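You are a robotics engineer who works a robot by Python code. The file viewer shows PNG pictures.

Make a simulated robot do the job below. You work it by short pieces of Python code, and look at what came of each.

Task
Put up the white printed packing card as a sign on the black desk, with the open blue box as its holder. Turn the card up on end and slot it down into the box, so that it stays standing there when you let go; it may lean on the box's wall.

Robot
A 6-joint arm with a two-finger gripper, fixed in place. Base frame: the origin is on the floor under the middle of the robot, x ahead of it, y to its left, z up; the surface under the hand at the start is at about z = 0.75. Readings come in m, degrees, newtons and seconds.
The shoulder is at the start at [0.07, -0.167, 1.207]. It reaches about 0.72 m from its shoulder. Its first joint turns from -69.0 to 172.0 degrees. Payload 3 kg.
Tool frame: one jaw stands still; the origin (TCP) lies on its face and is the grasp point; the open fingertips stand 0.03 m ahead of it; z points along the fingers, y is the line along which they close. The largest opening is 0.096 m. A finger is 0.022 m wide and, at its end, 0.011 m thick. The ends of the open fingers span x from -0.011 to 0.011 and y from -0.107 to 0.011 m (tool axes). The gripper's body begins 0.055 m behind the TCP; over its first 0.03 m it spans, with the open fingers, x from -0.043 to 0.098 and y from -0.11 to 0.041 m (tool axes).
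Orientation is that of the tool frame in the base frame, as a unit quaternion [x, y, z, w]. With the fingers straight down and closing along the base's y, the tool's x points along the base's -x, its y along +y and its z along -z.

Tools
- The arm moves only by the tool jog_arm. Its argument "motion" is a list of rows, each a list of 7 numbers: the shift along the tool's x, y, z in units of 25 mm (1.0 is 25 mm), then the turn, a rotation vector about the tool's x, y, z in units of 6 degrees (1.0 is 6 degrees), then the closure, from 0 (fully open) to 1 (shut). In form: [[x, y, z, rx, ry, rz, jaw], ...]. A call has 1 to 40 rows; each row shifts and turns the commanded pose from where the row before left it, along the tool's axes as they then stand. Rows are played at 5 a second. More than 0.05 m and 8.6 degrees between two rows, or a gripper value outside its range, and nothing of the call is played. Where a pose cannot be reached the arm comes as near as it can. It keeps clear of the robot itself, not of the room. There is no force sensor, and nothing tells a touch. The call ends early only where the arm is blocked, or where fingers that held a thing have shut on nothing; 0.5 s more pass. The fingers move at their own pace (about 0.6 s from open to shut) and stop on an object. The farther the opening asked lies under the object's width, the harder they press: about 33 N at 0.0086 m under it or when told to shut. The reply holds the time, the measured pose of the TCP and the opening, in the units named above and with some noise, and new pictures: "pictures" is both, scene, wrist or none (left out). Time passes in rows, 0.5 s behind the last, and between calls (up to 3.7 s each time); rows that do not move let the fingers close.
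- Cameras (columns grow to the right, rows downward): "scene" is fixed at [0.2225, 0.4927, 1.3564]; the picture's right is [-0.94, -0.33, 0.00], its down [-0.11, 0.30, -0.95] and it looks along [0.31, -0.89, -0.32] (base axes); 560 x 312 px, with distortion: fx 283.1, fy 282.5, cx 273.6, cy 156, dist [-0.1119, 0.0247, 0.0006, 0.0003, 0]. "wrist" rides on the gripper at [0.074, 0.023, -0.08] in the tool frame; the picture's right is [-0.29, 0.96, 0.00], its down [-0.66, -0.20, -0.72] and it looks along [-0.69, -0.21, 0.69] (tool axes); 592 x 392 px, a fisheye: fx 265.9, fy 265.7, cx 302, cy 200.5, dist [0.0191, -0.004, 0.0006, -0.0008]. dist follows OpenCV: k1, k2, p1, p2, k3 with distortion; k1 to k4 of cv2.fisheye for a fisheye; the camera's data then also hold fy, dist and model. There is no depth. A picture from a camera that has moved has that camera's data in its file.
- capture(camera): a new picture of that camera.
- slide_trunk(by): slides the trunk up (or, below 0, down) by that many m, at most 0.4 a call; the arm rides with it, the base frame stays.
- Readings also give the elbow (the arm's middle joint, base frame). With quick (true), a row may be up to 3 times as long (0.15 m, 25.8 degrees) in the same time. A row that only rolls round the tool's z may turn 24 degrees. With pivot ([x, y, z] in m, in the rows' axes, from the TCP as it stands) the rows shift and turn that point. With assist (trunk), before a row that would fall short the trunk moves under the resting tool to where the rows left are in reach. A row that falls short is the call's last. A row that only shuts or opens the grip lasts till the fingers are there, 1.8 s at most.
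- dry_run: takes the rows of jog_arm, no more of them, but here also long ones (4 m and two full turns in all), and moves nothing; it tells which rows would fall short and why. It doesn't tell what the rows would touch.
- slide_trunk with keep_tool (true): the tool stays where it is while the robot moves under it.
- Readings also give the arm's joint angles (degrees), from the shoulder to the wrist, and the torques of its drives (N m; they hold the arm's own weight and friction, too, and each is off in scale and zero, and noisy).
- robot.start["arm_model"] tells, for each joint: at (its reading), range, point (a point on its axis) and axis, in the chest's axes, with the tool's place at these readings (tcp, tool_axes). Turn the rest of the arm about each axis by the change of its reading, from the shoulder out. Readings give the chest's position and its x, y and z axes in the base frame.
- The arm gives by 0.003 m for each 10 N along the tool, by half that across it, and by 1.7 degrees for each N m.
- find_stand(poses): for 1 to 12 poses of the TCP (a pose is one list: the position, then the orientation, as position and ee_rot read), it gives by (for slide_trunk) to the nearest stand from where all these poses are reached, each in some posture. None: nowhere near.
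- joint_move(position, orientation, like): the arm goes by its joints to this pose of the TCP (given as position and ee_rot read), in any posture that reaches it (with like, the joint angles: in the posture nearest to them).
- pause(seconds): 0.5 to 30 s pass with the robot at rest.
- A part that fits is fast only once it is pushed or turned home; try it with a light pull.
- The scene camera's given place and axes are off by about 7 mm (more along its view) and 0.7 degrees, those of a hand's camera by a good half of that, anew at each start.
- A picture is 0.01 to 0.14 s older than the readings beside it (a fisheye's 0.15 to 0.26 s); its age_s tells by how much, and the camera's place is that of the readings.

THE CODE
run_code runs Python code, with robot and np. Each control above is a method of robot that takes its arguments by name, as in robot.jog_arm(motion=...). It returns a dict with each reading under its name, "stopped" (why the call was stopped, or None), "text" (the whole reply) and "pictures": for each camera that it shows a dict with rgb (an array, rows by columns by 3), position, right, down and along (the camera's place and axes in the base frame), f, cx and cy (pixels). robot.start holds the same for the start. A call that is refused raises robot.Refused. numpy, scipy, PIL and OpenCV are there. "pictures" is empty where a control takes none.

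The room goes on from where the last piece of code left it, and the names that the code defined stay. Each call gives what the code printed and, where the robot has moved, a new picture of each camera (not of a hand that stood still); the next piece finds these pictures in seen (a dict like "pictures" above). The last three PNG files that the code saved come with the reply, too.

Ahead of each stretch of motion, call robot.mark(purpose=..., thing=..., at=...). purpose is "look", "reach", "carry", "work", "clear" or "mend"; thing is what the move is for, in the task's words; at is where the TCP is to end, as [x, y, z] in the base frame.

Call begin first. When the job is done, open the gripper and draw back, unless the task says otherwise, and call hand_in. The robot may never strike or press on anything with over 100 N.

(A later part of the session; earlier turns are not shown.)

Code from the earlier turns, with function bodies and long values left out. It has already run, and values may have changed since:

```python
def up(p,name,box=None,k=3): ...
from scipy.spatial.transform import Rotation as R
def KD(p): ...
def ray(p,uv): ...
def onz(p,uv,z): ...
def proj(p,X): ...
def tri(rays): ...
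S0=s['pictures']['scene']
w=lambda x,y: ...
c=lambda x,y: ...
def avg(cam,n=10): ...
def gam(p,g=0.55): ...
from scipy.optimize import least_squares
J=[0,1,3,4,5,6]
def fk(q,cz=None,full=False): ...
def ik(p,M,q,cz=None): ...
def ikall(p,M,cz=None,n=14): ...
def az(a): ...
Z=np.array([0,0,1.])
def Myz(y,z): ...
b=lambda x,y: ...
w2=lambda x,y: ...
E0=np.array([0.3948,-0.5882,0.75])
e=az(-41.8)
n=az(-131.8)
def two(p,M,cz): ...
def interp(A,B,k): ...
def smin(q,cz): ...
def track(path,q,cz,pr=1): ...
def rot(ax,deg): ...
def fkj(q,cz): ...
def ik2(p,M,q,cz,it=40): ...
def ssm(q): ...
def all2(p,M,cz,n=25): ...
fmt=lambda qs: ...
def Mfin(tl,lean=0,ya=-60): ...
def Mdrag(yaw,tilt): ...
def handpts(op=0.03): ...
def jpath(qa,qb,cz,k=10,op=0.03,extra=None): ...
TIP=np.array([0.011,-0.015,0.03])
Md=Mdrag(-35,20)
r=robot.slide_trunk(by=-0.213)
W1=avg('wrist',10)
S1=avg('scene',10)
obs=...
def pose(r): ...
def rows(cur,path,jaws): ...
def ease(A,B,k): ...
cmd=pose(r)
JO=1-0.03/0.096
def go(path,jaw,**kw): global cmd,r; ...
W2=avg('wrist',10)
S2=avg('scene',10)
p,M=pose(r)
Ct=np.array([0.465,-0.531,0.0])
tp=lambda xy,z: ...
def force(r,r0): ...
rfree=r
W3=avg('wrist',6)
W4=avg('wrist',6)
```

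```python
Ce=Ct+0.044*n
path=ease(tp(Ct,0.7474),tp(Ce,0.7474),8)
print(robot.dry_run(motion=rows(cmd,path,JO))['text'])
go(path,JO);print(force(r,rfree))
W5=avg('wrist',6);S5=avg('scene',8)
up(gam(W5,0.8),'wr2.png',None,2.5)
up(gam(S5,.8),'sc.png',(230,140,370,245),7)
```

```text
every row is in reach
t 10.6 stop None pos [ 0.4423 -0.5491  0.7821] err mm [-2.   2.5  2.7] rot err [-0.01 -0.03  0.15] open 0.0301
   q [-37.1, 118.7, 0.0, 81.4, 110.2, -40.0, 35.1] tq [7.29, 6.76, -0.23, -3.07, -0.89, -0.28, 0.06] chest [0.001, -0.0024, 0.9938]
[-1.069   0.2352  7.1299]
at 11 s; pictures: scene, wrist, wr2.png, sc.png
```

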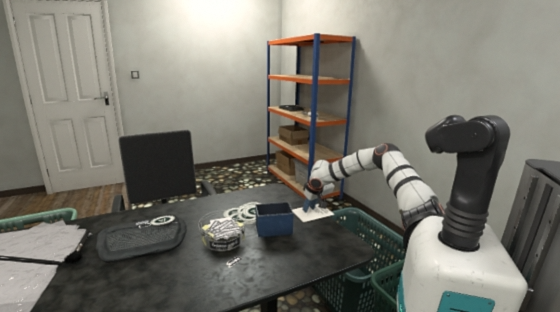

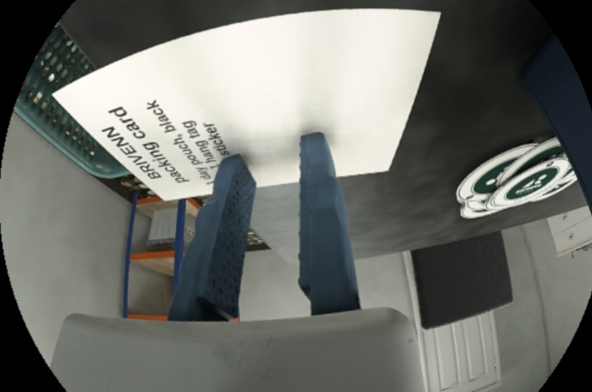

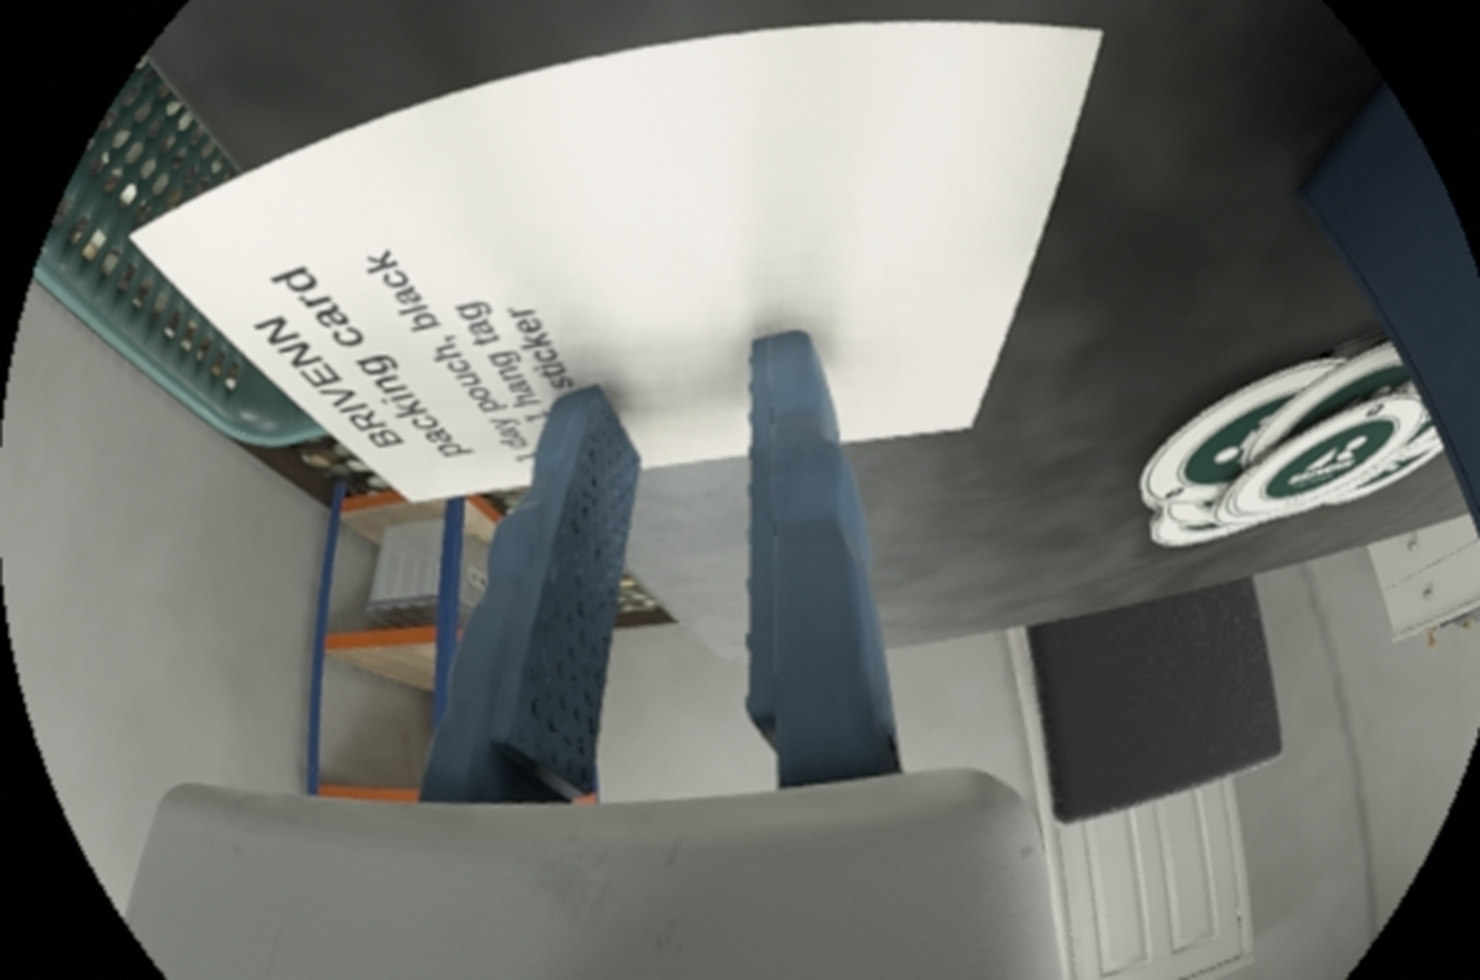

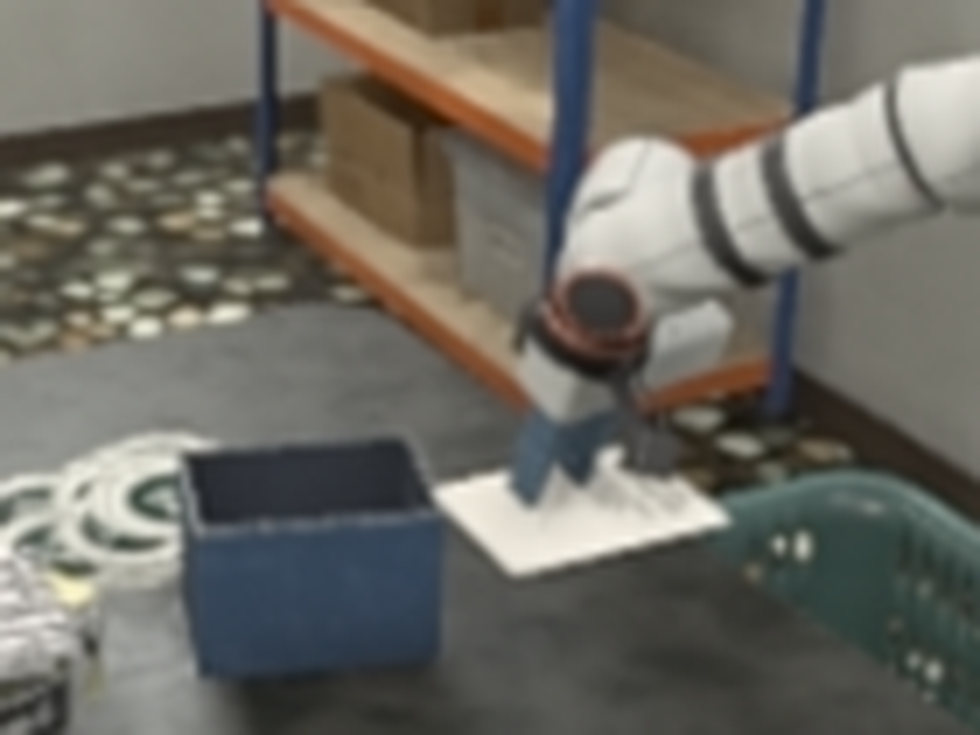

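```python
obs['b'] += [(W3,w2(1101,170)),(W4,w2(1117,188)),(W5,w2(1298,190))]
obs['B'] += [(W3,w2(1326,692)),(W4,w2(1340,734))]
obs['N2']=[(W3,w2(114,222)),(W4,w2(99,244))]
obs['F2']=[(W2,w2(352,405)),(W3,w2(389,487)),(W4,w2(388,504))]
obs['FI2']=[(W2,w2(984,313)),(W3,w2(938,410)),(W4,w2(943,428))]
obs['NI2']=[(W3,w2(1037,4)),(W4,w2(1055,18))]
obs['N3']=[(W5,w2(129,235))];obs['F3']=[(W5,w2(412,502))];obs['FI3']=[(W5,w2(972,427))];obs['NI3']=[(W5,w2(1103,31))]
def corr(p,x):
    C=np.stack([p['right'],p['down'],p['along']],1);C2=C@R.from_rotvec(np.radians(x[:3])).as_matrix()
    q=dict(p);q['right'],q['down'],q['along']=C2.T;q['position']=p['position']+C@x[3:6]/1000;return q
def rect(cx,cy,a,L,Wd,z):
    c0=np.array([cx,cy,z]);u=az(a);v=az(a+90)
    return [c0-u*L/2+v*Wd/2,c0-u*L/2-v*Wd/2,c0+u*L/2-v*Wd/2,c0+u*L/2+v*Wd/2]
def model(x):
    P={};L,Wd,z=x[6:9]
    for i,sfx in enumerate(('','2','3')):
        for k,v in zip(('N','F','FI','NI'),rect(*x[9+3*i:12+3*i],L,Wd,z)):P[k+sfx]=v
    for k,v in zip('ABCD',rect(*x[18:24])):P[k]=v
    P['a']=x[24:27];P['b']=x[27:30]
    return P
def res(x):
    P=model(x);o=[x[:3]/0.4,x[3:6]/3,[(x[8]-0.751)/0.001]]
    for k,v in obs.items():
        if k in P:
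            for p,uv in v:o.append((proj(corr(p,x),P[k])[0]-uv)/0.8)
    return np.concatenate(o)
x0=np.r_[np.zeros(6),.15,.107,.751,.485,-.579,45,.444,-.53,43,.42,-.555,43,.53,-.38,30,.126,.087,.841,.455,-.374,.75,.502,-.45,.75]
sol=least_squares(res,x0,x_scale='jac');X=sol.x
print(X[:6],X[6:9],X[9:18],X[18:24],X[24:],np.sqrt(np.mean(sol.fun**2)))
print('sd',np.sqrt(np.diag(np.linalg.inv(sol.jac.T@sol.jac))))
PP=model(X)
ed=[onz(corr(p,X),uv,0.7495) for p,uv in [(W5,w2(243,172)),(W5,w2(148,60)),(W5,w2(675,622)),(W1,w2(470,230)),(W1,w2(432,465)),(W1,w2(527,20)),(W1,w2(420,620)),(W2,w2(372,402)),(W2,w2(490,512))]]
for q in ed:print('edge',q,(q-E0)@e,(q-E0)@n)
for k in ('N3','F3','FI3','NI3','A','B','C','D'):print(k,PP[k],round((PP[k]-E0)@e,4),round((PP[k]-E0)@n,4))
```

```text
[ 0.4367 -0.3818  0.2576  1.3655 -0.3678  3.4753] [0.1489 0.1054 0.7513] [ 0.4816 -0.5787 44.8273  0.4462 -0.531  43.0192  0.4237 -0.5578 43.2129] [ 0.5328 -0.3818 29.3213  0.1273  0.0868  0.8389] [ 0.4557 -0.3753  0.7528  0.5011 -0.4507  0.7497] 1.0298841963231968
sd [0.1092 0.2061 0.1807 1.5201 0.9867 1.3049 0.0009 0.0006 0.0009 0.001
 0.0017 0.341  0.0009 0.0016 0.2823 0.0009 0.0017 0.3157 0.001  0.0021
 0.3516 0.0011 0.0006 0.0011 0.0022 0.0027 0.0037 0.0013 0.0018 0.0015]
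edge [ 0.3539 -0.5516  0.7495] -0.05487989978582659 -1.057050475307584e-05
edge [ 0.336  -0.5362  0.7495] -0.07853504659178541 0.00040204703950516785
edge [ 0.5412 -0.7262  0.7495] 0.20113858808159343 0.005314736691394171
edge [ 0.3959 -0.5894  0.7495] 0.0016399336532862867 0.00016804564772262816
edge [ 0.478  -0.6636  0.7495] 0.11226417745629268 0.0007676239935995624
edge [ 0.3448 -0.5433  0.7495] -0.06723489665819907 -0.00014358453368876203
edge [ 0.5745 -0.7515  0.7495] 0.2427890857104631 0.0019269158110536587
edge [ 0.4321 -0.6184  0.7495] 0.04794093149496741 -0.0024110154077202624
edge [ 0.4796 -0.6663  0.7495] 0.11526308177522354 0.0016843675575205603
N3 [ 0.3334 -0.5704  0.7513] -0.0577 0.0277
F3 [ 0.4055 -0.6472  0.7513] 0.0473 0.0368
FI3 [ 0.514  -0.5453  0.7513] 0.0603 -0.1115
NI3 [ 0.4419 -0.4685  0.7513] -0.0447 -0.1206
A [ 0.456  -0.3751  0.8389] -0.0964 -0.1996
B [ 0.4985 -0.4508  0.8389] -0.0143 -0.1716
C [ 0.6095 -0.3884  0.8389] 0.0269 -0.292
D [ 0.567  -0.3128  0.8389] -0.0552 -0.3201
at 11 s; pictures: none, as the robot has not moved
```

```python
Ce=Ct+0.055*n
go(ease(cmd,tp(Ce,0.7472),3),JO);print(force(r,rfree))
W6=avg('wrist',6)
up(gam(W6,0.8),'wr2.png',None,2.5)
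qe=np.array(r['joint angles'])[J]
for a,czg,al in ((-12,1.07,-0.03),(-15,1.07,-0.03),(-15,1.085,-0.03)):
  G=E0+al*e+0.033*n;Mg=Myz(-Z,az(a));qg=[-30,57,66,55,45,-76]
  for off,dz in ((0,0),(0,-0.012),(0.04,-0.012),(0.075,-0.012)):
    qg,er=ik2(G-off*az(a+15)+Z*dz,Mg,qg,czg);print(a,czg,off,fmt([qg]),er)
  jpath(qe,qg,1.12)
```

```text
t 11.5 stop None pos [ 0.4352 -0.5586  0.7826] err mm [-1.8  1.2  3.4] rot err [-0.01 -0.03  0.15] open 0.0303
   q [-34.7, 115.7, 0.0, 81.3, 107.5, -41.9, 34.2] tq [7.47, 7.95, -0.14, -2.86, -0.92, -0.22, 0.1] chest [0.0011, -0.0028, 0.9938]
[-0.7981 -1.6309  4.9721]
-12 1.07 0 [-20, 49, 52, 32, 46, -63]0.021 0.010719350961469051
-12 1.07 0 [-13, 46, 43, 24, 50, -59]0.020 0.00018948509975077446
-12 1.07 0.04 [-25, 49, 50, 34, 53, -63]0.021 2.1382633199340684e-05
-12 1.07 0.075 [-33, 50, 53, 40, 57, -64]0.022 8.477732605641384e-06
  0.0 [ 0.433 -0.556  0.91 ] z [ 0.28 -0.2  -0.94] deskclear 0.128 elb [ 0.16 -0.4   1.2 ] 
  0.1 [ 0.44  -0.59   0.903] z [ 0.44 -0.24 -0.87] deskclear 0.121 elb [ 0.14 -0.41  1.18] 
  0.2 [ 0.439 -0.62   0.897] z [ 0.57 -0.28 -0.78] deskclear 0.116 elb [ 0.12 -0.42  1.15] 
  0.3 [ 0.431 -0.645  0.891] z [ 0.67 -0.32 -0.67] deskclear 0.107 elb [ 0.11 -0.43  1.13] 
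  0.4 [ 0.418 -0.664  0.883] z [ 0.75 -0.35 -0.56] deskclear 0.109 elb [ 0.09 -0.43  1.1 ] 
  0.5 [ 0.399 -0.675  0.873] z [ 0.82 -0.37 -0.45] deskclear 0.110 elb [ 0.07 -0.43  1.08] 
  0.6 [ 0.377 -0.678  0.86 ] z [ 0.87 -0.37 -0.34] deskclear 0.112 elb [ 0.06 -0.42  1.05] 
  0.7 [ 0.353 -0.671  0.845] z [ 0.9  -0.35 -0.24] deskclear 0.106 elb [ 0.04 -0.41  1.03] 
  0.8 [ 0.328 -0.655  0.827] z [ 0.94 -0.32 -0.15] deskclear 0.092 elb [ 0.03 -0.4   1.01] 
  0.9 [ 0.302 -0.63   0.808] z [ 0.96 -0.27 -0.07] deskclear 0.080 elb [ 0.01 -0.39  0.98] 
  1.0 [ 0.276 -0.597  0.788] z [ 0.98 -0.21 -0.  ] deskclear 0.067 elb [ 0.   -0.37  0.96] 
-15 1.07 0 [-24, 51, 60, 44, 42, -72]0.022 0.00012181879763268429
-15 1.07 0 [-18, 47, 52, 35, 44, -67]0.021 8.291600779563864e-05
-15 1.07 0.04 [-30, 51, 59, 46, 49, -72]0.023 1.9298357467056302e-05
-15 1.07 0.075 [-39, 53, 62, 52, 54, -74]0.025 6.778966779783108e-06
  0.0 [ 0.433 -0.556  0.91 ] z [ 0.28 -0.2  -0.94] deskclear 0.128 elb [ 0.16 -0.4   1.2 ] 
  0.1 [ 0.438 -0.582  0.895] z [ 0.42 -0.22 -0.88] deskclear 0.114 elb [ 0.14 -0.41  1.18] 
  0.2 [ 0.437 -0.604  0.883] z [ 0.54 -0.24 -0.8 ] deskclear 0.101 elb [ 0.13 -0.42  1.15] 
  0.3 [ 0.43  -0.623  0.87 ] z [ 0.65 -0.26 -0.71] deskclear 0.089 elb [ 0.11 -0.43  1.13] 
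  0.4 [ 0.418 -0.638  0.859] z [ 0.73 -0.29 -0.62] deskclear 0.080 elb [ 0.09 -0.43  1.11] 
  0.5 [ 0.402 -0.646  0.847] z [ 0.8  -0.3  -0.51] deskclear 0.075 elb [ 0.07 -0.43  1.08] 
  0.6 [ 0.382 -0.649  0.835] z [ 0.86 -0.31 -0.4 ] deskclear 0.075 elb [ 0.06 -0.42  1.06] 
  0.7 [ 0.358 -0.645  0.823] z [ 0.9  -0.31 -0.3 ] deskclear 0.074 elb [ 0.04 -0.42  1.04] 
  0.8 [ 0.332 -0.635  0.811] z [ 0.93 -0.3  -0.2 ] deskclear 0.070 elb [ 0.02 -0.4   1.02] 
  0.9 [ 0.304 -0.617  0.799] z [ 0.95 -0.29 -0.1 ] deskclear 0.065 elb [ 0.01 -0.39  1.  ] 
  1.0 [ 0.275 -0.593  0.788] z [ 0.97 -0.26 -0.  ] deskclear 0.065 elb [-0.01 -0.37  0.98] 
-15 1.085 0 [-17, 46, 50, 32, 45, -66]0.021 1.2995925844989403e-05
-15 1.085 0 [-10, 43, 40, 24, 49, -61]0.018 0.0003809251280825333
-15 1.085 0.04 [-22, 46, 49, 35, 51, -66]0.022 6.968906544809699e-05
-15 1.085 0.075 [-31, 48, 53, 41, 55, -68]0.023 8.700625023283543e-06
  0.0 [ 0.433 -0.556  0.91 ] z [ 0.28 -0.2  -0.94] deskclear 0.128 elb [ 0.16 -0.4   1.2 ] 
  0.1 [ 0.439 -0.59   0.902] z [ 0.43 -0.24 -0.87] deskclear 0.120 elb [ 0.14 -0.41  1.17] 
  0.2 [ 0.437 -0.62   0.895] z [ 0.56 -0.28 -0.78] deskclear 0.113 elb [ 0.12 -0.42  1.15] 
  0.3 [ 0.428 -0.645  0.886] z [ 0.67 -0.32 -0.68] deskclear 0.105 elb [ 0.11 -0.43  1.12] 
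  0.4 [ 0.414 -0.663  0.877] z [ 0.75 -0.35 -0.57] deskclear 0.103 elb [ 0.09 -0.43  1.1 ] 
  0.5 [ 0.395 -0.674  0.864] z [ 0.81 -0.37 -0.46] deskclear 0.103 elb [ 0.07 -0.43  1.07] 
  0.6 [ 0.373 -0.676  0.85 ] z [ 0.86 -0.38 -0.35] deskclear 0.105 elb [ 0.06 -0.42  1.05] 
  0.7 [ 0.349 -0.669  0.833] z [ 0.89 -0.37 -0.25] deskclear 0.098 elb [ 0.04 -0.41  1.02] 
  0.8 [ 0.324 -0.653  0.814] z [ 0.92 -0.35 -0.16] deskclear 0.082 elb [ 0.03 -0.4   1.  ] 
  0.9 [ 0.3   -0.627  0.794] z [ 0.95 -0.31 -0.08] deskclear 0.072 elb [ 0.01 -0.38  0.98] 
  1.0 [ 0.275 -0.593  0.773] z [ 0.97 -0.26 -0.  ] deskclear 0.061 elb [ 0.   -0.36  0.95]
at 12 s; pictures: scene, wrist, wr2.png
```

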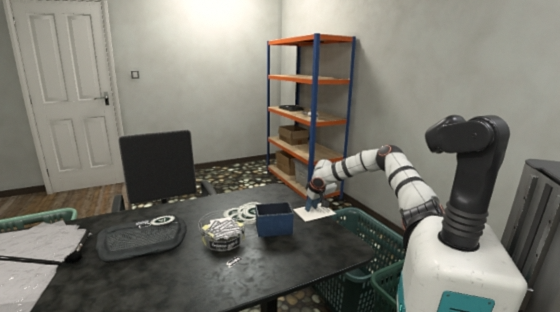

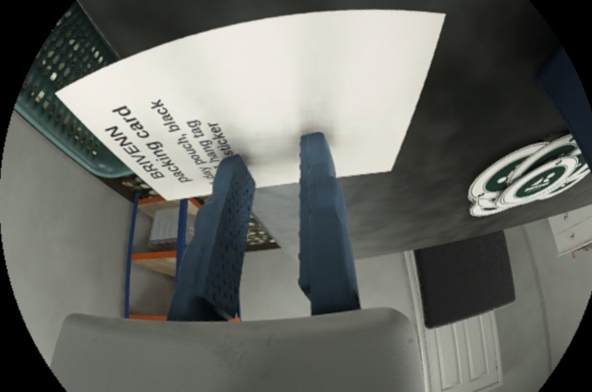

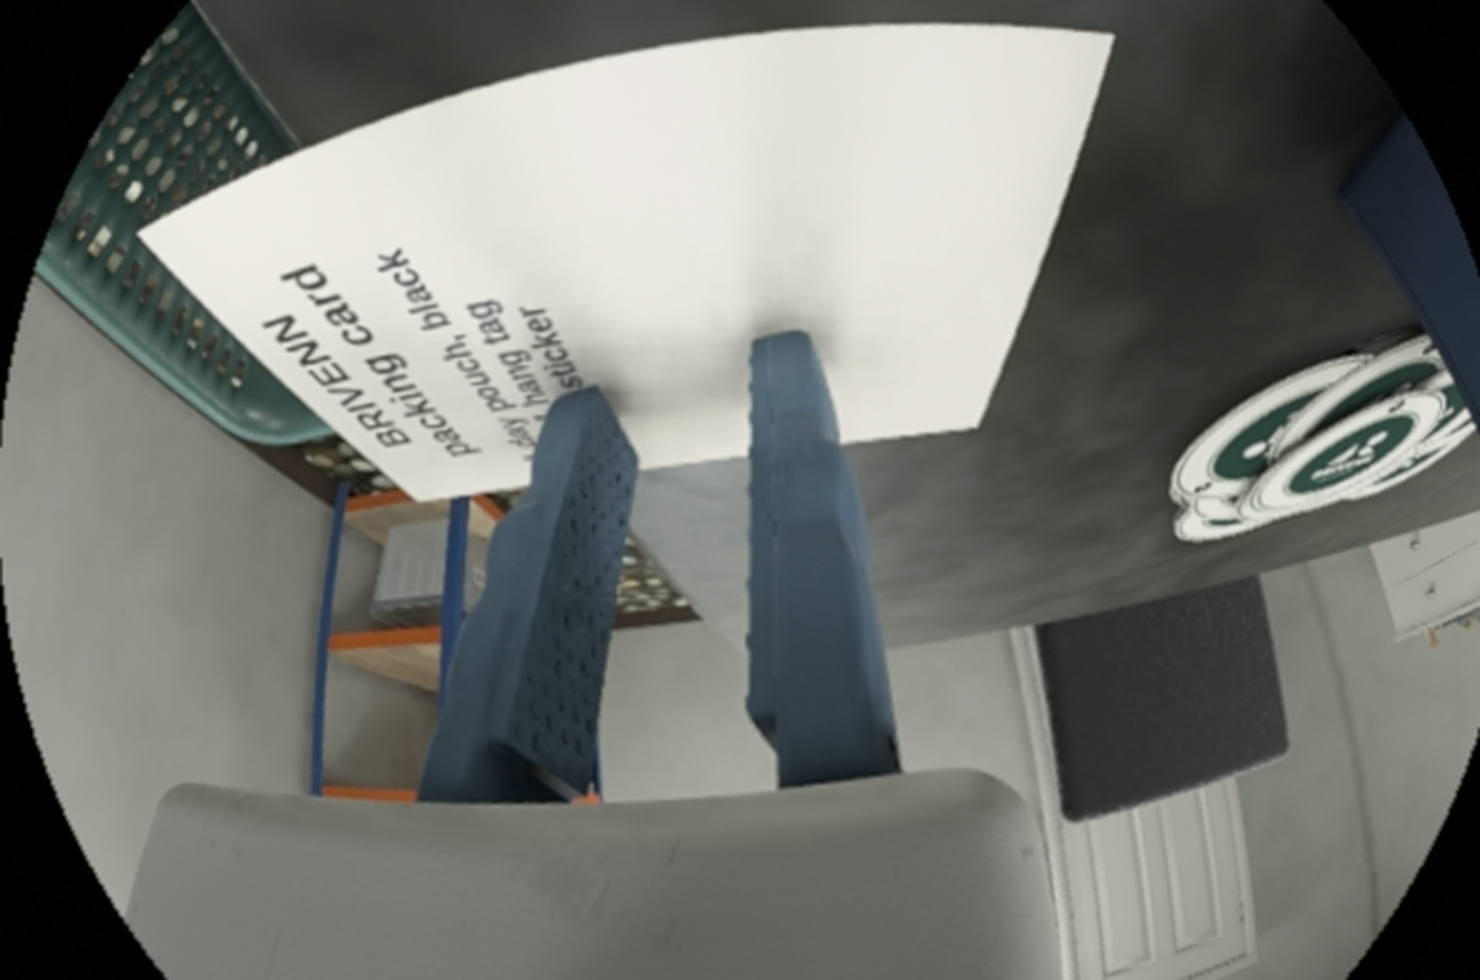

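```python
card={k:onz(corr(W6,X),uv,0.7513) for k,uv in (('N',w2(137,232)),('F',w2(418,501)),('FI',w2(978,427)),('NI',w2(1115,35)))}
for k,v in card.items():print(k,v,round((v-E0)@e,4),round((v-E0)@n,4))
Mg=Myz(-Z,az(-13));czg=0.9935+0.085
PG=np.array([0.272,-0.602,0.758])
qg,er=ik2(PG,Mg,[-33,50,53,40,57,-64],czg);print(fmt([qg]),er)
mn=1
for t in np.linspace(0,1,21):
    p,M,_,_=fkj(qe+(qg-qe)*t,czg);H=p+handpts()@M.T;al=(H-E0)@e;ou=(H-E0)@n;h=np.maximum(H[:,2]-0.751,0)
    d=min(np.hypot(np.maximum(ou,0),h).min(),np.sqrt(np.maximum(ou-0.048,0)**2+h**2+np.maximum(np.abs(al+0.005)-0.055,0)**2).min());mn=min(mn,d)
print('min clearance',mn)
if mn>0.025 and er<0.1:
    G=E0-0.025*e+0.031*n
    robot.mark(purpose='reach',thing='white printed packing card',at=G.round(3).tolist())
    r=robot.slide_trunk(by=0.085);print(r['text'])
    r=robot.joint_move(position=PG.tolist(),orientation=R.from_matrix(Mg).as_quat().tolist(),like=np.insert(qg,2,0).tolist());print(r['text'])
    cmd=(PG,Mg)
    W7=avg('wrist',8);S7=avg('scene',8)
    up(gam(W7,0.7),'wr2.png',None,2.5)
    up(gam(S7,.8),'sc.png',(240,140,420,260),6)
```

```text
N [ 0.3269 -0.5782  0.7513] -0.0573 0.0378
F [ 0.3986 -0.6544  0.7513] 0.047 0.0468
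FI [ 0.5074 -0.5534  0.7513] 0.0607 -0.101
NI [ 0.4356 -0.4765  0.7513] -0.044 -0.1105
[-39, 54, 59, 49, 56, -69]0.023 2.0885965561177245e-05
min clearance 0.020088350371353134
at 12 s; pictures: none, as the robot has not moved
```

```python
Mg=Myz(-Z,az(-15));by=0.092;czg=0.9935+by
PG=np.array([0.275,-0.603,0.76])
qg,er=ik2(PG,Mg,[-33,50,53,40,57,-64],czg);print(fmt([qg]),er)
G=E0-0.027*e+0.031*n
for dz in (-0.012,0):
    q_,e_=ik2(G+Z*dz,Mg,qg,czg);print(fmt([q_]),e_)
mn=1
for t in np.linspace(0,1,21):
    p,M,_,_=fkj(qe+(qg-qe)*t,czg);H=p+handpts()@M.T;al=(H-E0)@e;ou=(H-E0)@n;h=np.maximum(H[:,2]-0.751,0)
    d=min(np.hypot(np.maximum(ou,0),h).min(),np.sqrt(np.maximum(ou-0.048,0)**2+h**2+np.maximum(np.abs(al+0.005)-0.055,0)**2).min());mn=min(mn,d)
print('min clearance',mn)
if mn>0.025 and er<0.1 and e_<0.1:
    robot.mark(purpose='reach',thing='white printed packing card',at=G.round(3).tolist())
    r=robot.slide_trunk(by=by);print(r['text'])
    r=robot.joint_move(position=PG.tolist(),orientation=R.from_matrix(Mg).as_quat().tolist(),like=np.insert(qg,2,0).tolist());print(r['text'])
    cmd=(PG,Mg)
    W7=avg('wrist',8);S7=avg('scene',8)
    up(gam(W7,0.7),'wr2.png',None,2.5)
    up(gam(S7,.8),'sc.png',(240,140,420,260),6)
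```

```text
[-38, 53, 60, 51, 54, -71]0.024 4.716306188280748e-05
[-8, 43, 38, 22, 50, -60]0.017 0.018334140951738118
[-15, 46, 48, 31, 45, -64]0.021 0.0005910189336679998
min clearance 0.019538851273760538
at 12 s; pictures: none, as the robot has not moved
```

```python
def clr(qa,qb,cz):
    best=(1,)
    for t in np.linspace(0,1,31):
        p,M,_,_=fkj(qa+(qb-qa)*t,cz);H=p+handpts()@M.T;al=(H-E0)@e;ou=(H-E0)@n;h=np.maximum(H[:,2]-0.751,0)
        d=np.minimum(np.hypot(np.maximum(ou,0),h),np.sqrt(np.maximum(ou-0.048,0)**2+h**2+np.maximum(np.abs(al+0.005)-0.055,0)**2))
        if d.min()<best[0]:best=(round(d.min(),3),round(t,2),handpts()[d.argmin()])
    return best
for by in (0.085,0.095):
 for a in (-8,-15):
  for PG in ([0.275,-0.603,0.76],[0.285,-0.615,0.76],[0.29,-0.625,0.76],[0.285,-0.615,0.785]):
    Mg=Myz(-Z,az(a));qg,er=ik2(np.array(PG),Mg,[-33,50,53,40,57,-64],0.9935+by);print(by,a,PG,fmt([qg]),round(er,1),clr(qe,qg,0.9935+by))
```

```text
0.085 -8 [0.275, -0.603, 0.76] [-29, 51, 45, 32, 62, -56]0.019 0.0 (np.float64(0.017), np.float64(1.0), array([-0.011,  0.011,  0.03 ]))
0.085 -8 [0.285, -0.615, 0.76] [-14, 48, 26, 17, 68, -48]0.008 0.0 (np.float64(0.019), np.float64(1.0), array([-0.011,  0.011,  0.03 ]))
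0.085 -8 [0.29, -0.625, 0.76] [-12, 48, 24, 14, 68, -44]0.007 13.4 (np.float64(0.015), np.float64(1.0), array([-0.011,  0.011,  0.03 ]))
0.085 -8 [0.285, -0.615, 0.785] [-35, 57, 51, 40, 59, -58]0.019 0.0 (np.float64(0.03), np.float64(1.0), array([-0.011,  0.011,  0.03 ]))
0.085 -15 [0.275, -0.603, 0.76] [-42, 56, 64, 56, 54, -74]0.025 0.0 (np.float64(0.014), np.float64(0.87), array([-0.011,  0.011,  0.03 ]))
0.085 -15 [0.285, -0.615, 0.76] [-33, 53, 55, 47, 53, -67]0.021 0.0 (np.float64(0.022), np.float64(1.0), array([-0.011,  0.011,  0.03 ]))
0.085 -15 [0.29, -0.625, 0.76] [-26, 51, 46, 37, 54, -60]0.018 0.0 (np.float64(0.026), np.float64(1.0), array([-0.011,  0.011,  0.03 ]))
0.085 -15 [0.285, -0.615, 0.785] [-48, 64, 68, 67, 55, -76]0.023 0.0 (np.float64(0.015), np.float64(0.43), array([ 0.098,  0.041, -0.055]))
0.095 -8 [0.275, -0.603, 0.76] [-22, 48, 35, 24, 65, -52]0.014 0.0 (np.float64(0.017), np.float64(1.0), array([-0.011,  0.011,  0.03 ]))
0.095 -8 [0.285, -0.615, 0.76] [8, 45, 2, -1, 82, -42]-0.012 9.8 (np.float64(0.012), np.float64(1.0), array([0.011, 0.011, 0.03 ]))
0.095 -8 [0.29, -0.625, 0.76] [0, 45, 9, 4, 74, -41]-0.006 34.0 (np.float64(0.009), np.float64(1.0), array([-0.011,  0.011,  0.03 ]))
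0.095 -8 [0.285, -0.615, 0.785] [-28, 53, 44, 31, 61, -54]0.017 0.0 (np.float64(0.03), np.float64(1.0), array([-0.011,  0.011,  0.03 ]))
0.095 -15 [0.275, -0.603, 0.76] [-36, 52, 58, 49, 54, -70]0.024 0.0 (np.float64(0.02), np.float64(1.0), array([-0.011,  0.011,  0.03 ]))
0.095 -15 [0.285, -0.615, 0.76] [-27, 50, 48, 39, 55, -63]0.020 0.0 (np.float64(0.022), np.float64(1.0), array([-0.011,  0.011,  0.03 ]))
0.095 -15 [0.29, -0.625, 0.76] [-18, 48, 36, 28, 58, -56]0.014 0.0 (np.float64(0.026), np.float64(1.0), array([-0.011,  0.011,  0.03 ]))
0.095 -15 [0.285, -0.615, 0.785] [-42, 59, 64, 59, 54, -73]0.023 0.0 (np.float64(0.032), np.float64(1.0), array([-0.011,  0.011,  0.03 ]))
at 12 s; pictures: none, as the robot has not moved
```

```python
Mg=Myz(-Z,az(-15));by=0.092;czg=0.9935+by
PG=np.array([0.279,-0.613,0.758])
qg,er=ik2(PG,Mg,[-33,50,53,40,57,-64],czg);print(fmt([qg]),er,clr(qe,qg,czg))
robot.mark(purpose='reach',thing='white printed packing card',at=G.round(3).tolist())
r=robot.slide_trunk(by=by);print(r['text'])
r=robot.joint_move(position=PG.tolist(),orientation=R.from_matrix(Mg).as_quat().tolist(),like=np.insert(qg,2,0).tolist());print(r['text'])
cmd=(PG,Mg)
W7=avg('wrist',8);S7=avg('scene',8)
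up(gam(W7,0.7),'wr2.png',None,2.5)
up(gam(S7,.8),'sc.png',(240,140,420,260),6)
```

```text
[-31, 51, 51, 42, 55, -65]0.021 0.010571044912128994 (np.float64(0.024), np.float64(1.0), array([-0.011,  0.011,  0.03 ]))
time_s: 13.2
position: [0.4349, -0.561, 0.8727]
ee_rot: [0.296, 0.939, -0.051, 0.166]
opening: 0.0303
joint angles: [-35.2, 115.9, 0.0, 81.1, 107.9, -41.5, 34.1]
joint torques: [9.57, 9.53, -0.08, -3.58, -1.09, 0.13, 0.02]
elbow: [0.1603, -0.4039, 1.1645]
trunk travel left (down, up): [-0.664, 0.276]
chest position: [-0.0001, -0.0034, 1.0855]
chest axes: [[1.0, 0.0, -0.0006], [0.0, 1.0, 0.0032], [0.0006, -0.0032, 1.0]]
time_s: 16.3
position: [0.2789, -0.6135, 0.7566]
ee_rot: [-0.43, 0.561, -0.56, 0.431]
opening: 0.0303
joint angles: [-32.6, 51.6, 0.0, 53.6, 44.4, 54.3, -66.4]
joint torques: [0.74, 9.87, -0.07, -0.58, -0.21, 0.99, 0.05]
elbow: [0.0064, -0.3717, 0.9357]
trunk travel left (down, up): [-0.664, 0.276]
chest position: [-0.0001, -0.0029, 1.0855]
chest axes: [[1.0, 0.0, 0.0006], [0.0, 1.0, 0.003], [-0.0006, -0.003, 1.0]]
at 16 s; pictures: scene, wrist, wr2.png, sc.png
```

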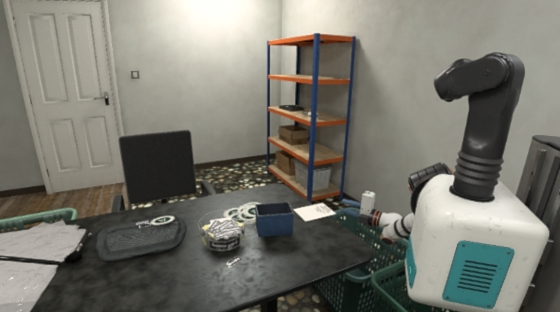

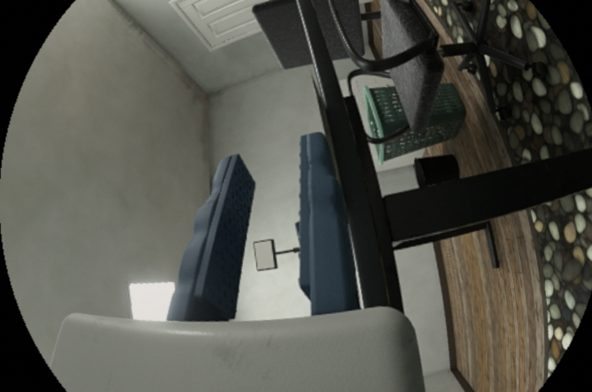

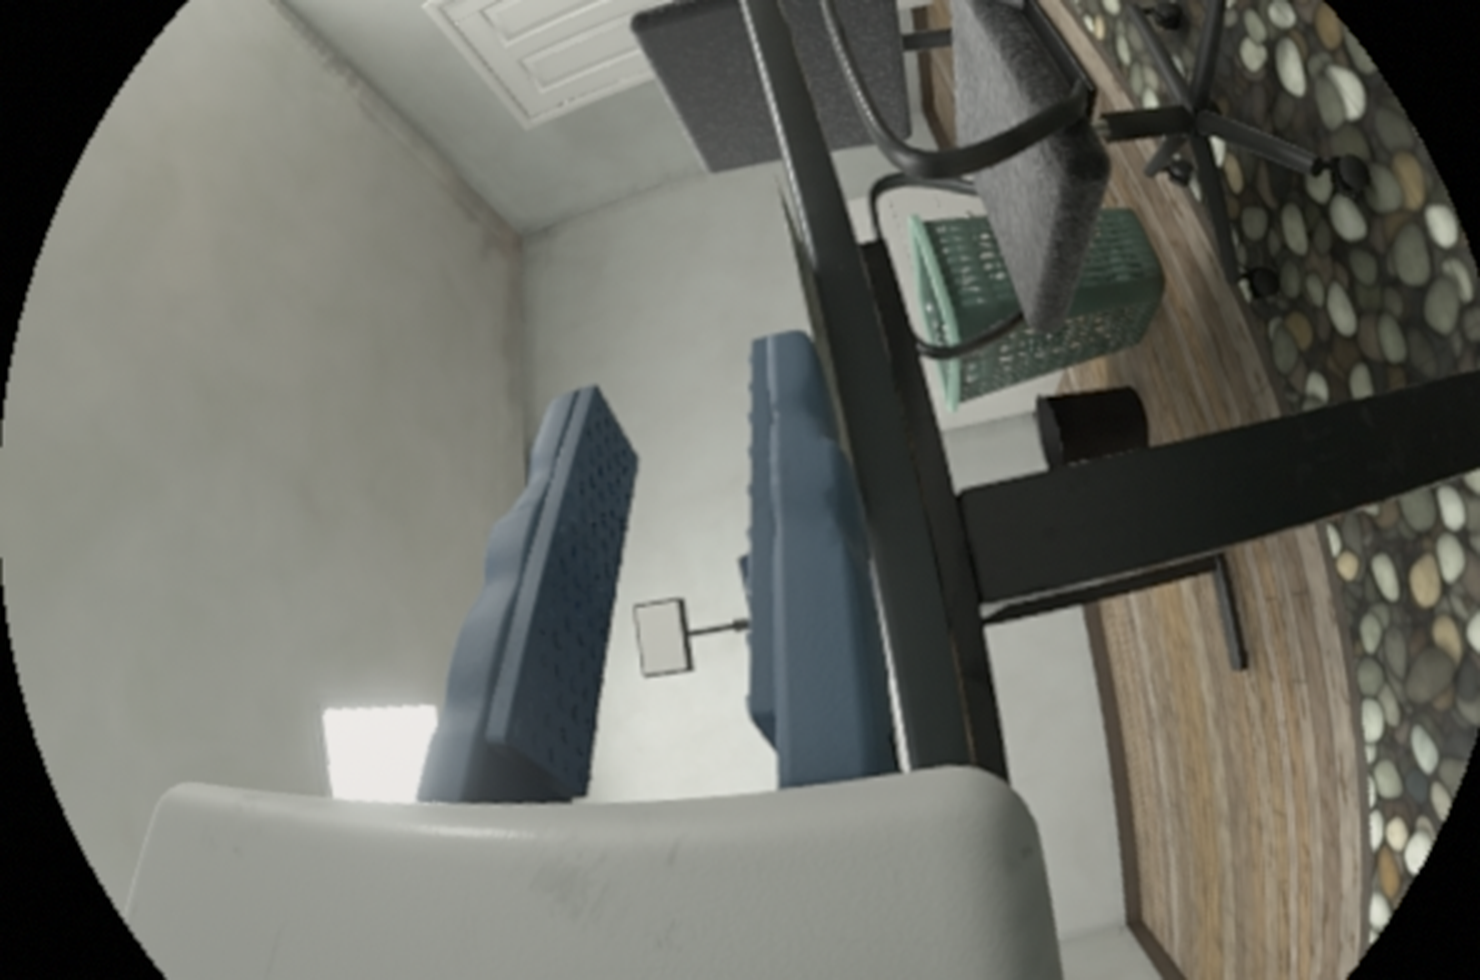

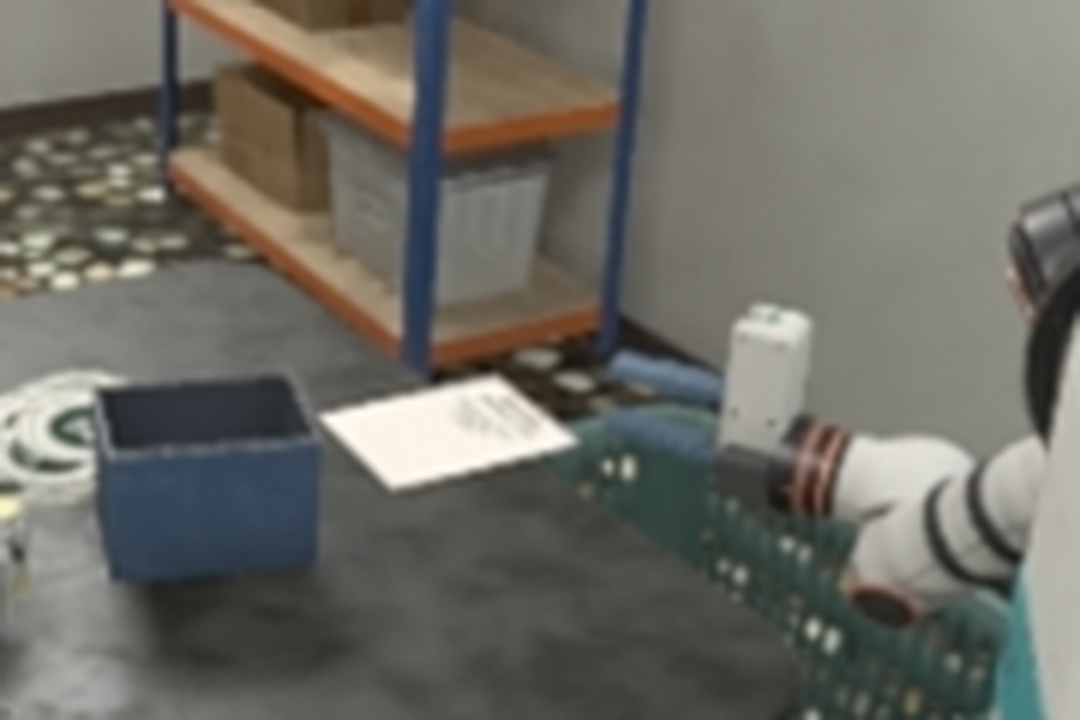

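```python
c7=lambda x,y:(240+(x+.5)/6-.5,140+(y+.5)/6-.5)
off=np.mean([PP['N']-onz(S0,c(850,298),.7513),PP['F']-onz(S0,c(772,234),.7513)],0)
for k,uv in (('N',c7(581,441)),('F',c7(497,373)),('FI',c7(316,414)),('NI',c7(390,492))):print(k,onz(S7,uv,.7513)+off,card[k])
for Wx in (W7,corr(W7,X)):
    o,d=ray(Wx,w2(777,172));t=((card['F']-o)[:2]@d[:2])/(d[:2]@d[:2]);print('F on ray',o+t*d)
    for uv in (w2(738,3),w2(898,765)):
        o,d=ray(Wx,uv);t=((E0-o)@n)/(d@n);print('desk top',o+t*d)
def bez(P,k):
    from math import comb
    ts=np.linspace(0,1,k+1)[1:];ts=0.5*ts+0.5*ts*ts*(3-2*ts);m=len(P)-1
    return [sum(comb(m,i)*t**i*(1-t)**(m-i)*np.array(P[i]) for i in range(m+1)) for t in ts]
G=E0-0.027*e+0.031*n
pp=bez([PG,[0.285,-0.612,0.735],[0.31,-0.606,0.738],[G[0],G[1],0.741]],9)
path=[(p,Mg) for p in pp]
for p in pp:
    H=p+handpts()@Mg.T;print(p,'tip al,out',(H[0]-E0)@e,(H[0]-E0)@n,'min out',((H-E0)@n).min())
print(robot.dry_run(motion=rows(cmd,path,JO))['text'])
```

```text
N [ 0.3248 -0.5794  0.7513] [ 0.3269 -0.5782  0.7513]
F [ 0.3987 -0.661   0.7513] [ 0.3986 -0.6544  0.7513]
FI [ 0.5108 -0.5569  0.7513] [ 0.5074 -0.5534  0.7513]
NI [ 0.4361 -0.4722  0.7513] [ 0.4356 -0.4765  0.7513]
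F on ray [ 0.3986 -0.6545  0.7483]
desk top [ 0.5722 -0.7468  0.7512]
desk top [ 0.298  -0.5017  0.7501]
F on ray [ 0.3986 -0.6547  0.7478]
desk top [ 0.5733 -0.7478  0.7502]
desk top [ 0.3004 -0.5038  0.7506]
[ 0.2806 -0.6127  0.7534] tip al,out -0.04697668534599921 0.07103224497067574 min out 0.07103224497067573
[ 0.2839 -0.612   0.7482] tip al,out -0.04500860364708123 0.06834866362881077 min out 0.06834866362881077
[ 0.2893 -0.6108  0.7437] tip al,out -0.04177114136888454 0.06376003403708032 min out 0.0637600340370803
[ 0.2973 -0.6088  0.7407] tip al,out -0.0371204940183843 0.05697239719909204 min out 0.05697239719909204
[ 0.3077 -0.6061  0.7392] tip al,out -0.03115331907212225 0.04805524866545893 min out 0.04805524866545893
[ 0.3199 -0.6029  0.739 ] tip al,out -0.024240801775275034 0.037519426282176034 min out 0.037519426282176034
[ 0.3327 -0.5993  0.7396] tip al,out -0.017018913277367716 0.026328132029228554 min out 0.02632813202922855
[ 0.3447 -0.596   0.7404] tip al,out -0.010338969798104539 0.015836439418614484 min out 0.015836439418614484
[ 0.354  -0.5933  0.741 ] tip al,out -0.005182078394020045 0.007655229776343666 min out 0.007655229776343665
every row is in reach
at 16 s; pictures: scene, wrist
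```

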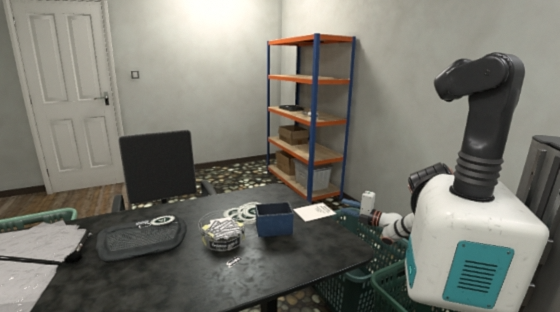

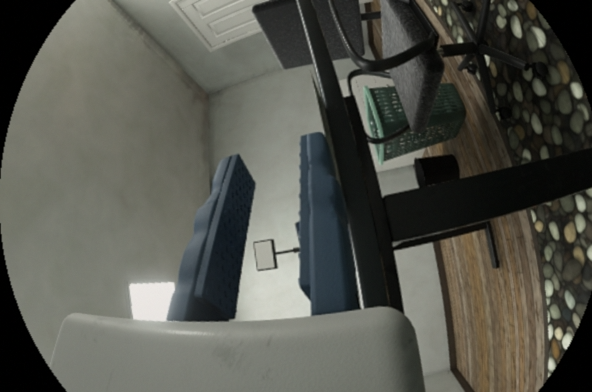

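```python
go(path,JO)
W8=avg('wrist',8);S8=avg('scene',8)
up(gam(W8,0.6),'wr2.png',(190,0,450,340),3.5)
up(gam(S8,.8),'sc.png',(240,140,420,260),6)
```

```text
t 19.2 stop None pos [ 0.3549 -0.595   0.7416] err mm [ 0.9 -1.7  0.6] rot err [ 0.11 -0.01  0.05] open 0.0303
   q [-12.3, 44.2, 0.0, 44.4, 26.7, 46.8, -62.8] tq [3.02, 11.3, -0.17, 1.47, -0.17, 0.99, 0.0] chest [0.0002, -0.0027, 1.0855]
at 19 s; pictures: scene, wrist, wr2.png, sc.png
```

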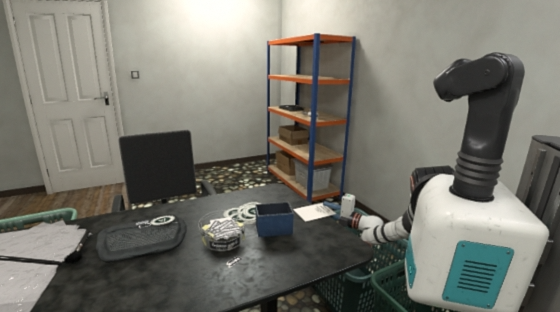

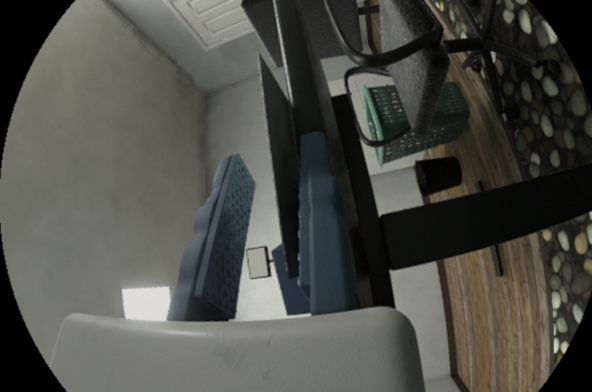

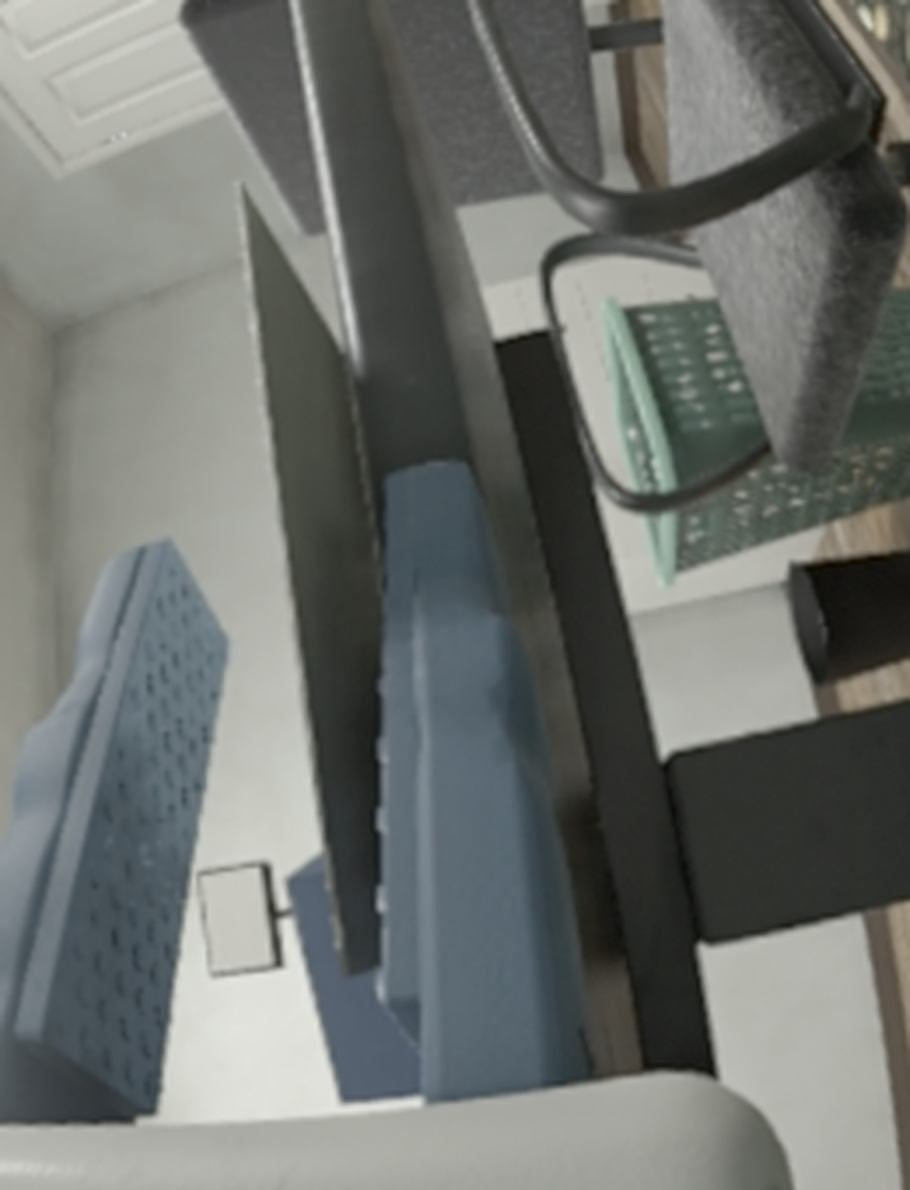

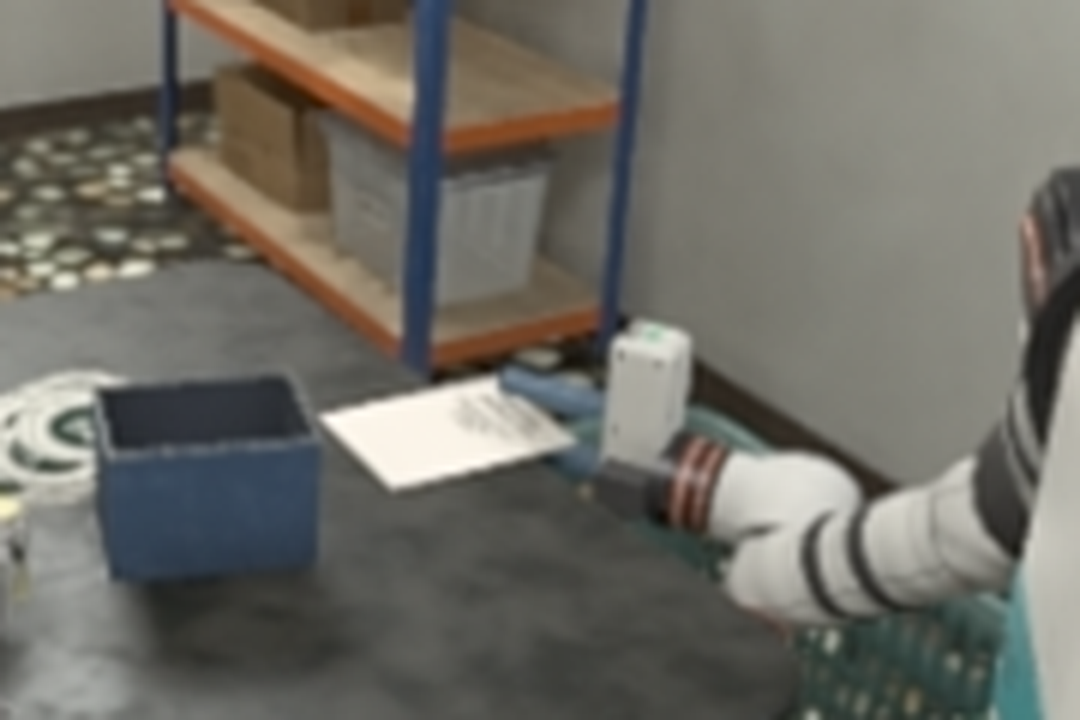

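```python
w8=lambda x,y:(190+(x+.5)/3.5-.5,(y+.5)/3.5-.5)
zs=[]
for Wx in (W8,corr(W8,X)):
  for k,uv in (('F',w8(242,180)),('N',w8(346,976))):
    o,d=ray(Wx,uv);t=((card[k]-o)[:2]@d[:2])/(d[:2]@d[:2]);print(k,o+t*d,card[k]);zs.append((o+t*d)[2])
zc=float(np.clip(np.mean(zs),0.7485,0.751));print(zc)
Gc=np.array([G[0],G[1],zc])
go(ease(cmd,(Gc,Mg),3)+[(Gc,Mg)]*2,[JO,0.76,0.85,1,1])
rG=r
W9=avg('wrist',8);S9=avg('scene',8)
up(gam(W9,0.6),'wr2.png',(190,0,450,340),3.5)
up(gam(S9,.8),'sc.png',(240,140,420,260),6)
```

```text
F [ 0.3985 -0.6556  0.7485] [ 0.3986 -0.6544  0.7513]
N [ 0.3241 -0.5756  0.749 ] [ 0.3269 -0.5782  0.7513]
F [ 0.3986 -0.6549  0.7472] [ 0.3986 -0.6544  0.7513]
N [ 0.3256 -0.5769  0.7479] [ 0.3269 -0.5782  0.7513]
0.7485
t 21.0 stop None pos [ 0.3544 -0.5934  0.7501] err mm [ 0.4 -0.1  1.6] rot err [ 0.18 -0.37  0.18] open 0.0006
   q [-15.5, 45.8, 0.0, 49.1, 31.1, 45.3, -65.0] tq [0.99, 9.45, -0.14, 0.51, -0.64, 0.0, -0.11] chest [-0.0008, -0.0031, 1.0864]
at 21 s; pictures: scene, wrist, wr2.png, sc.png
```

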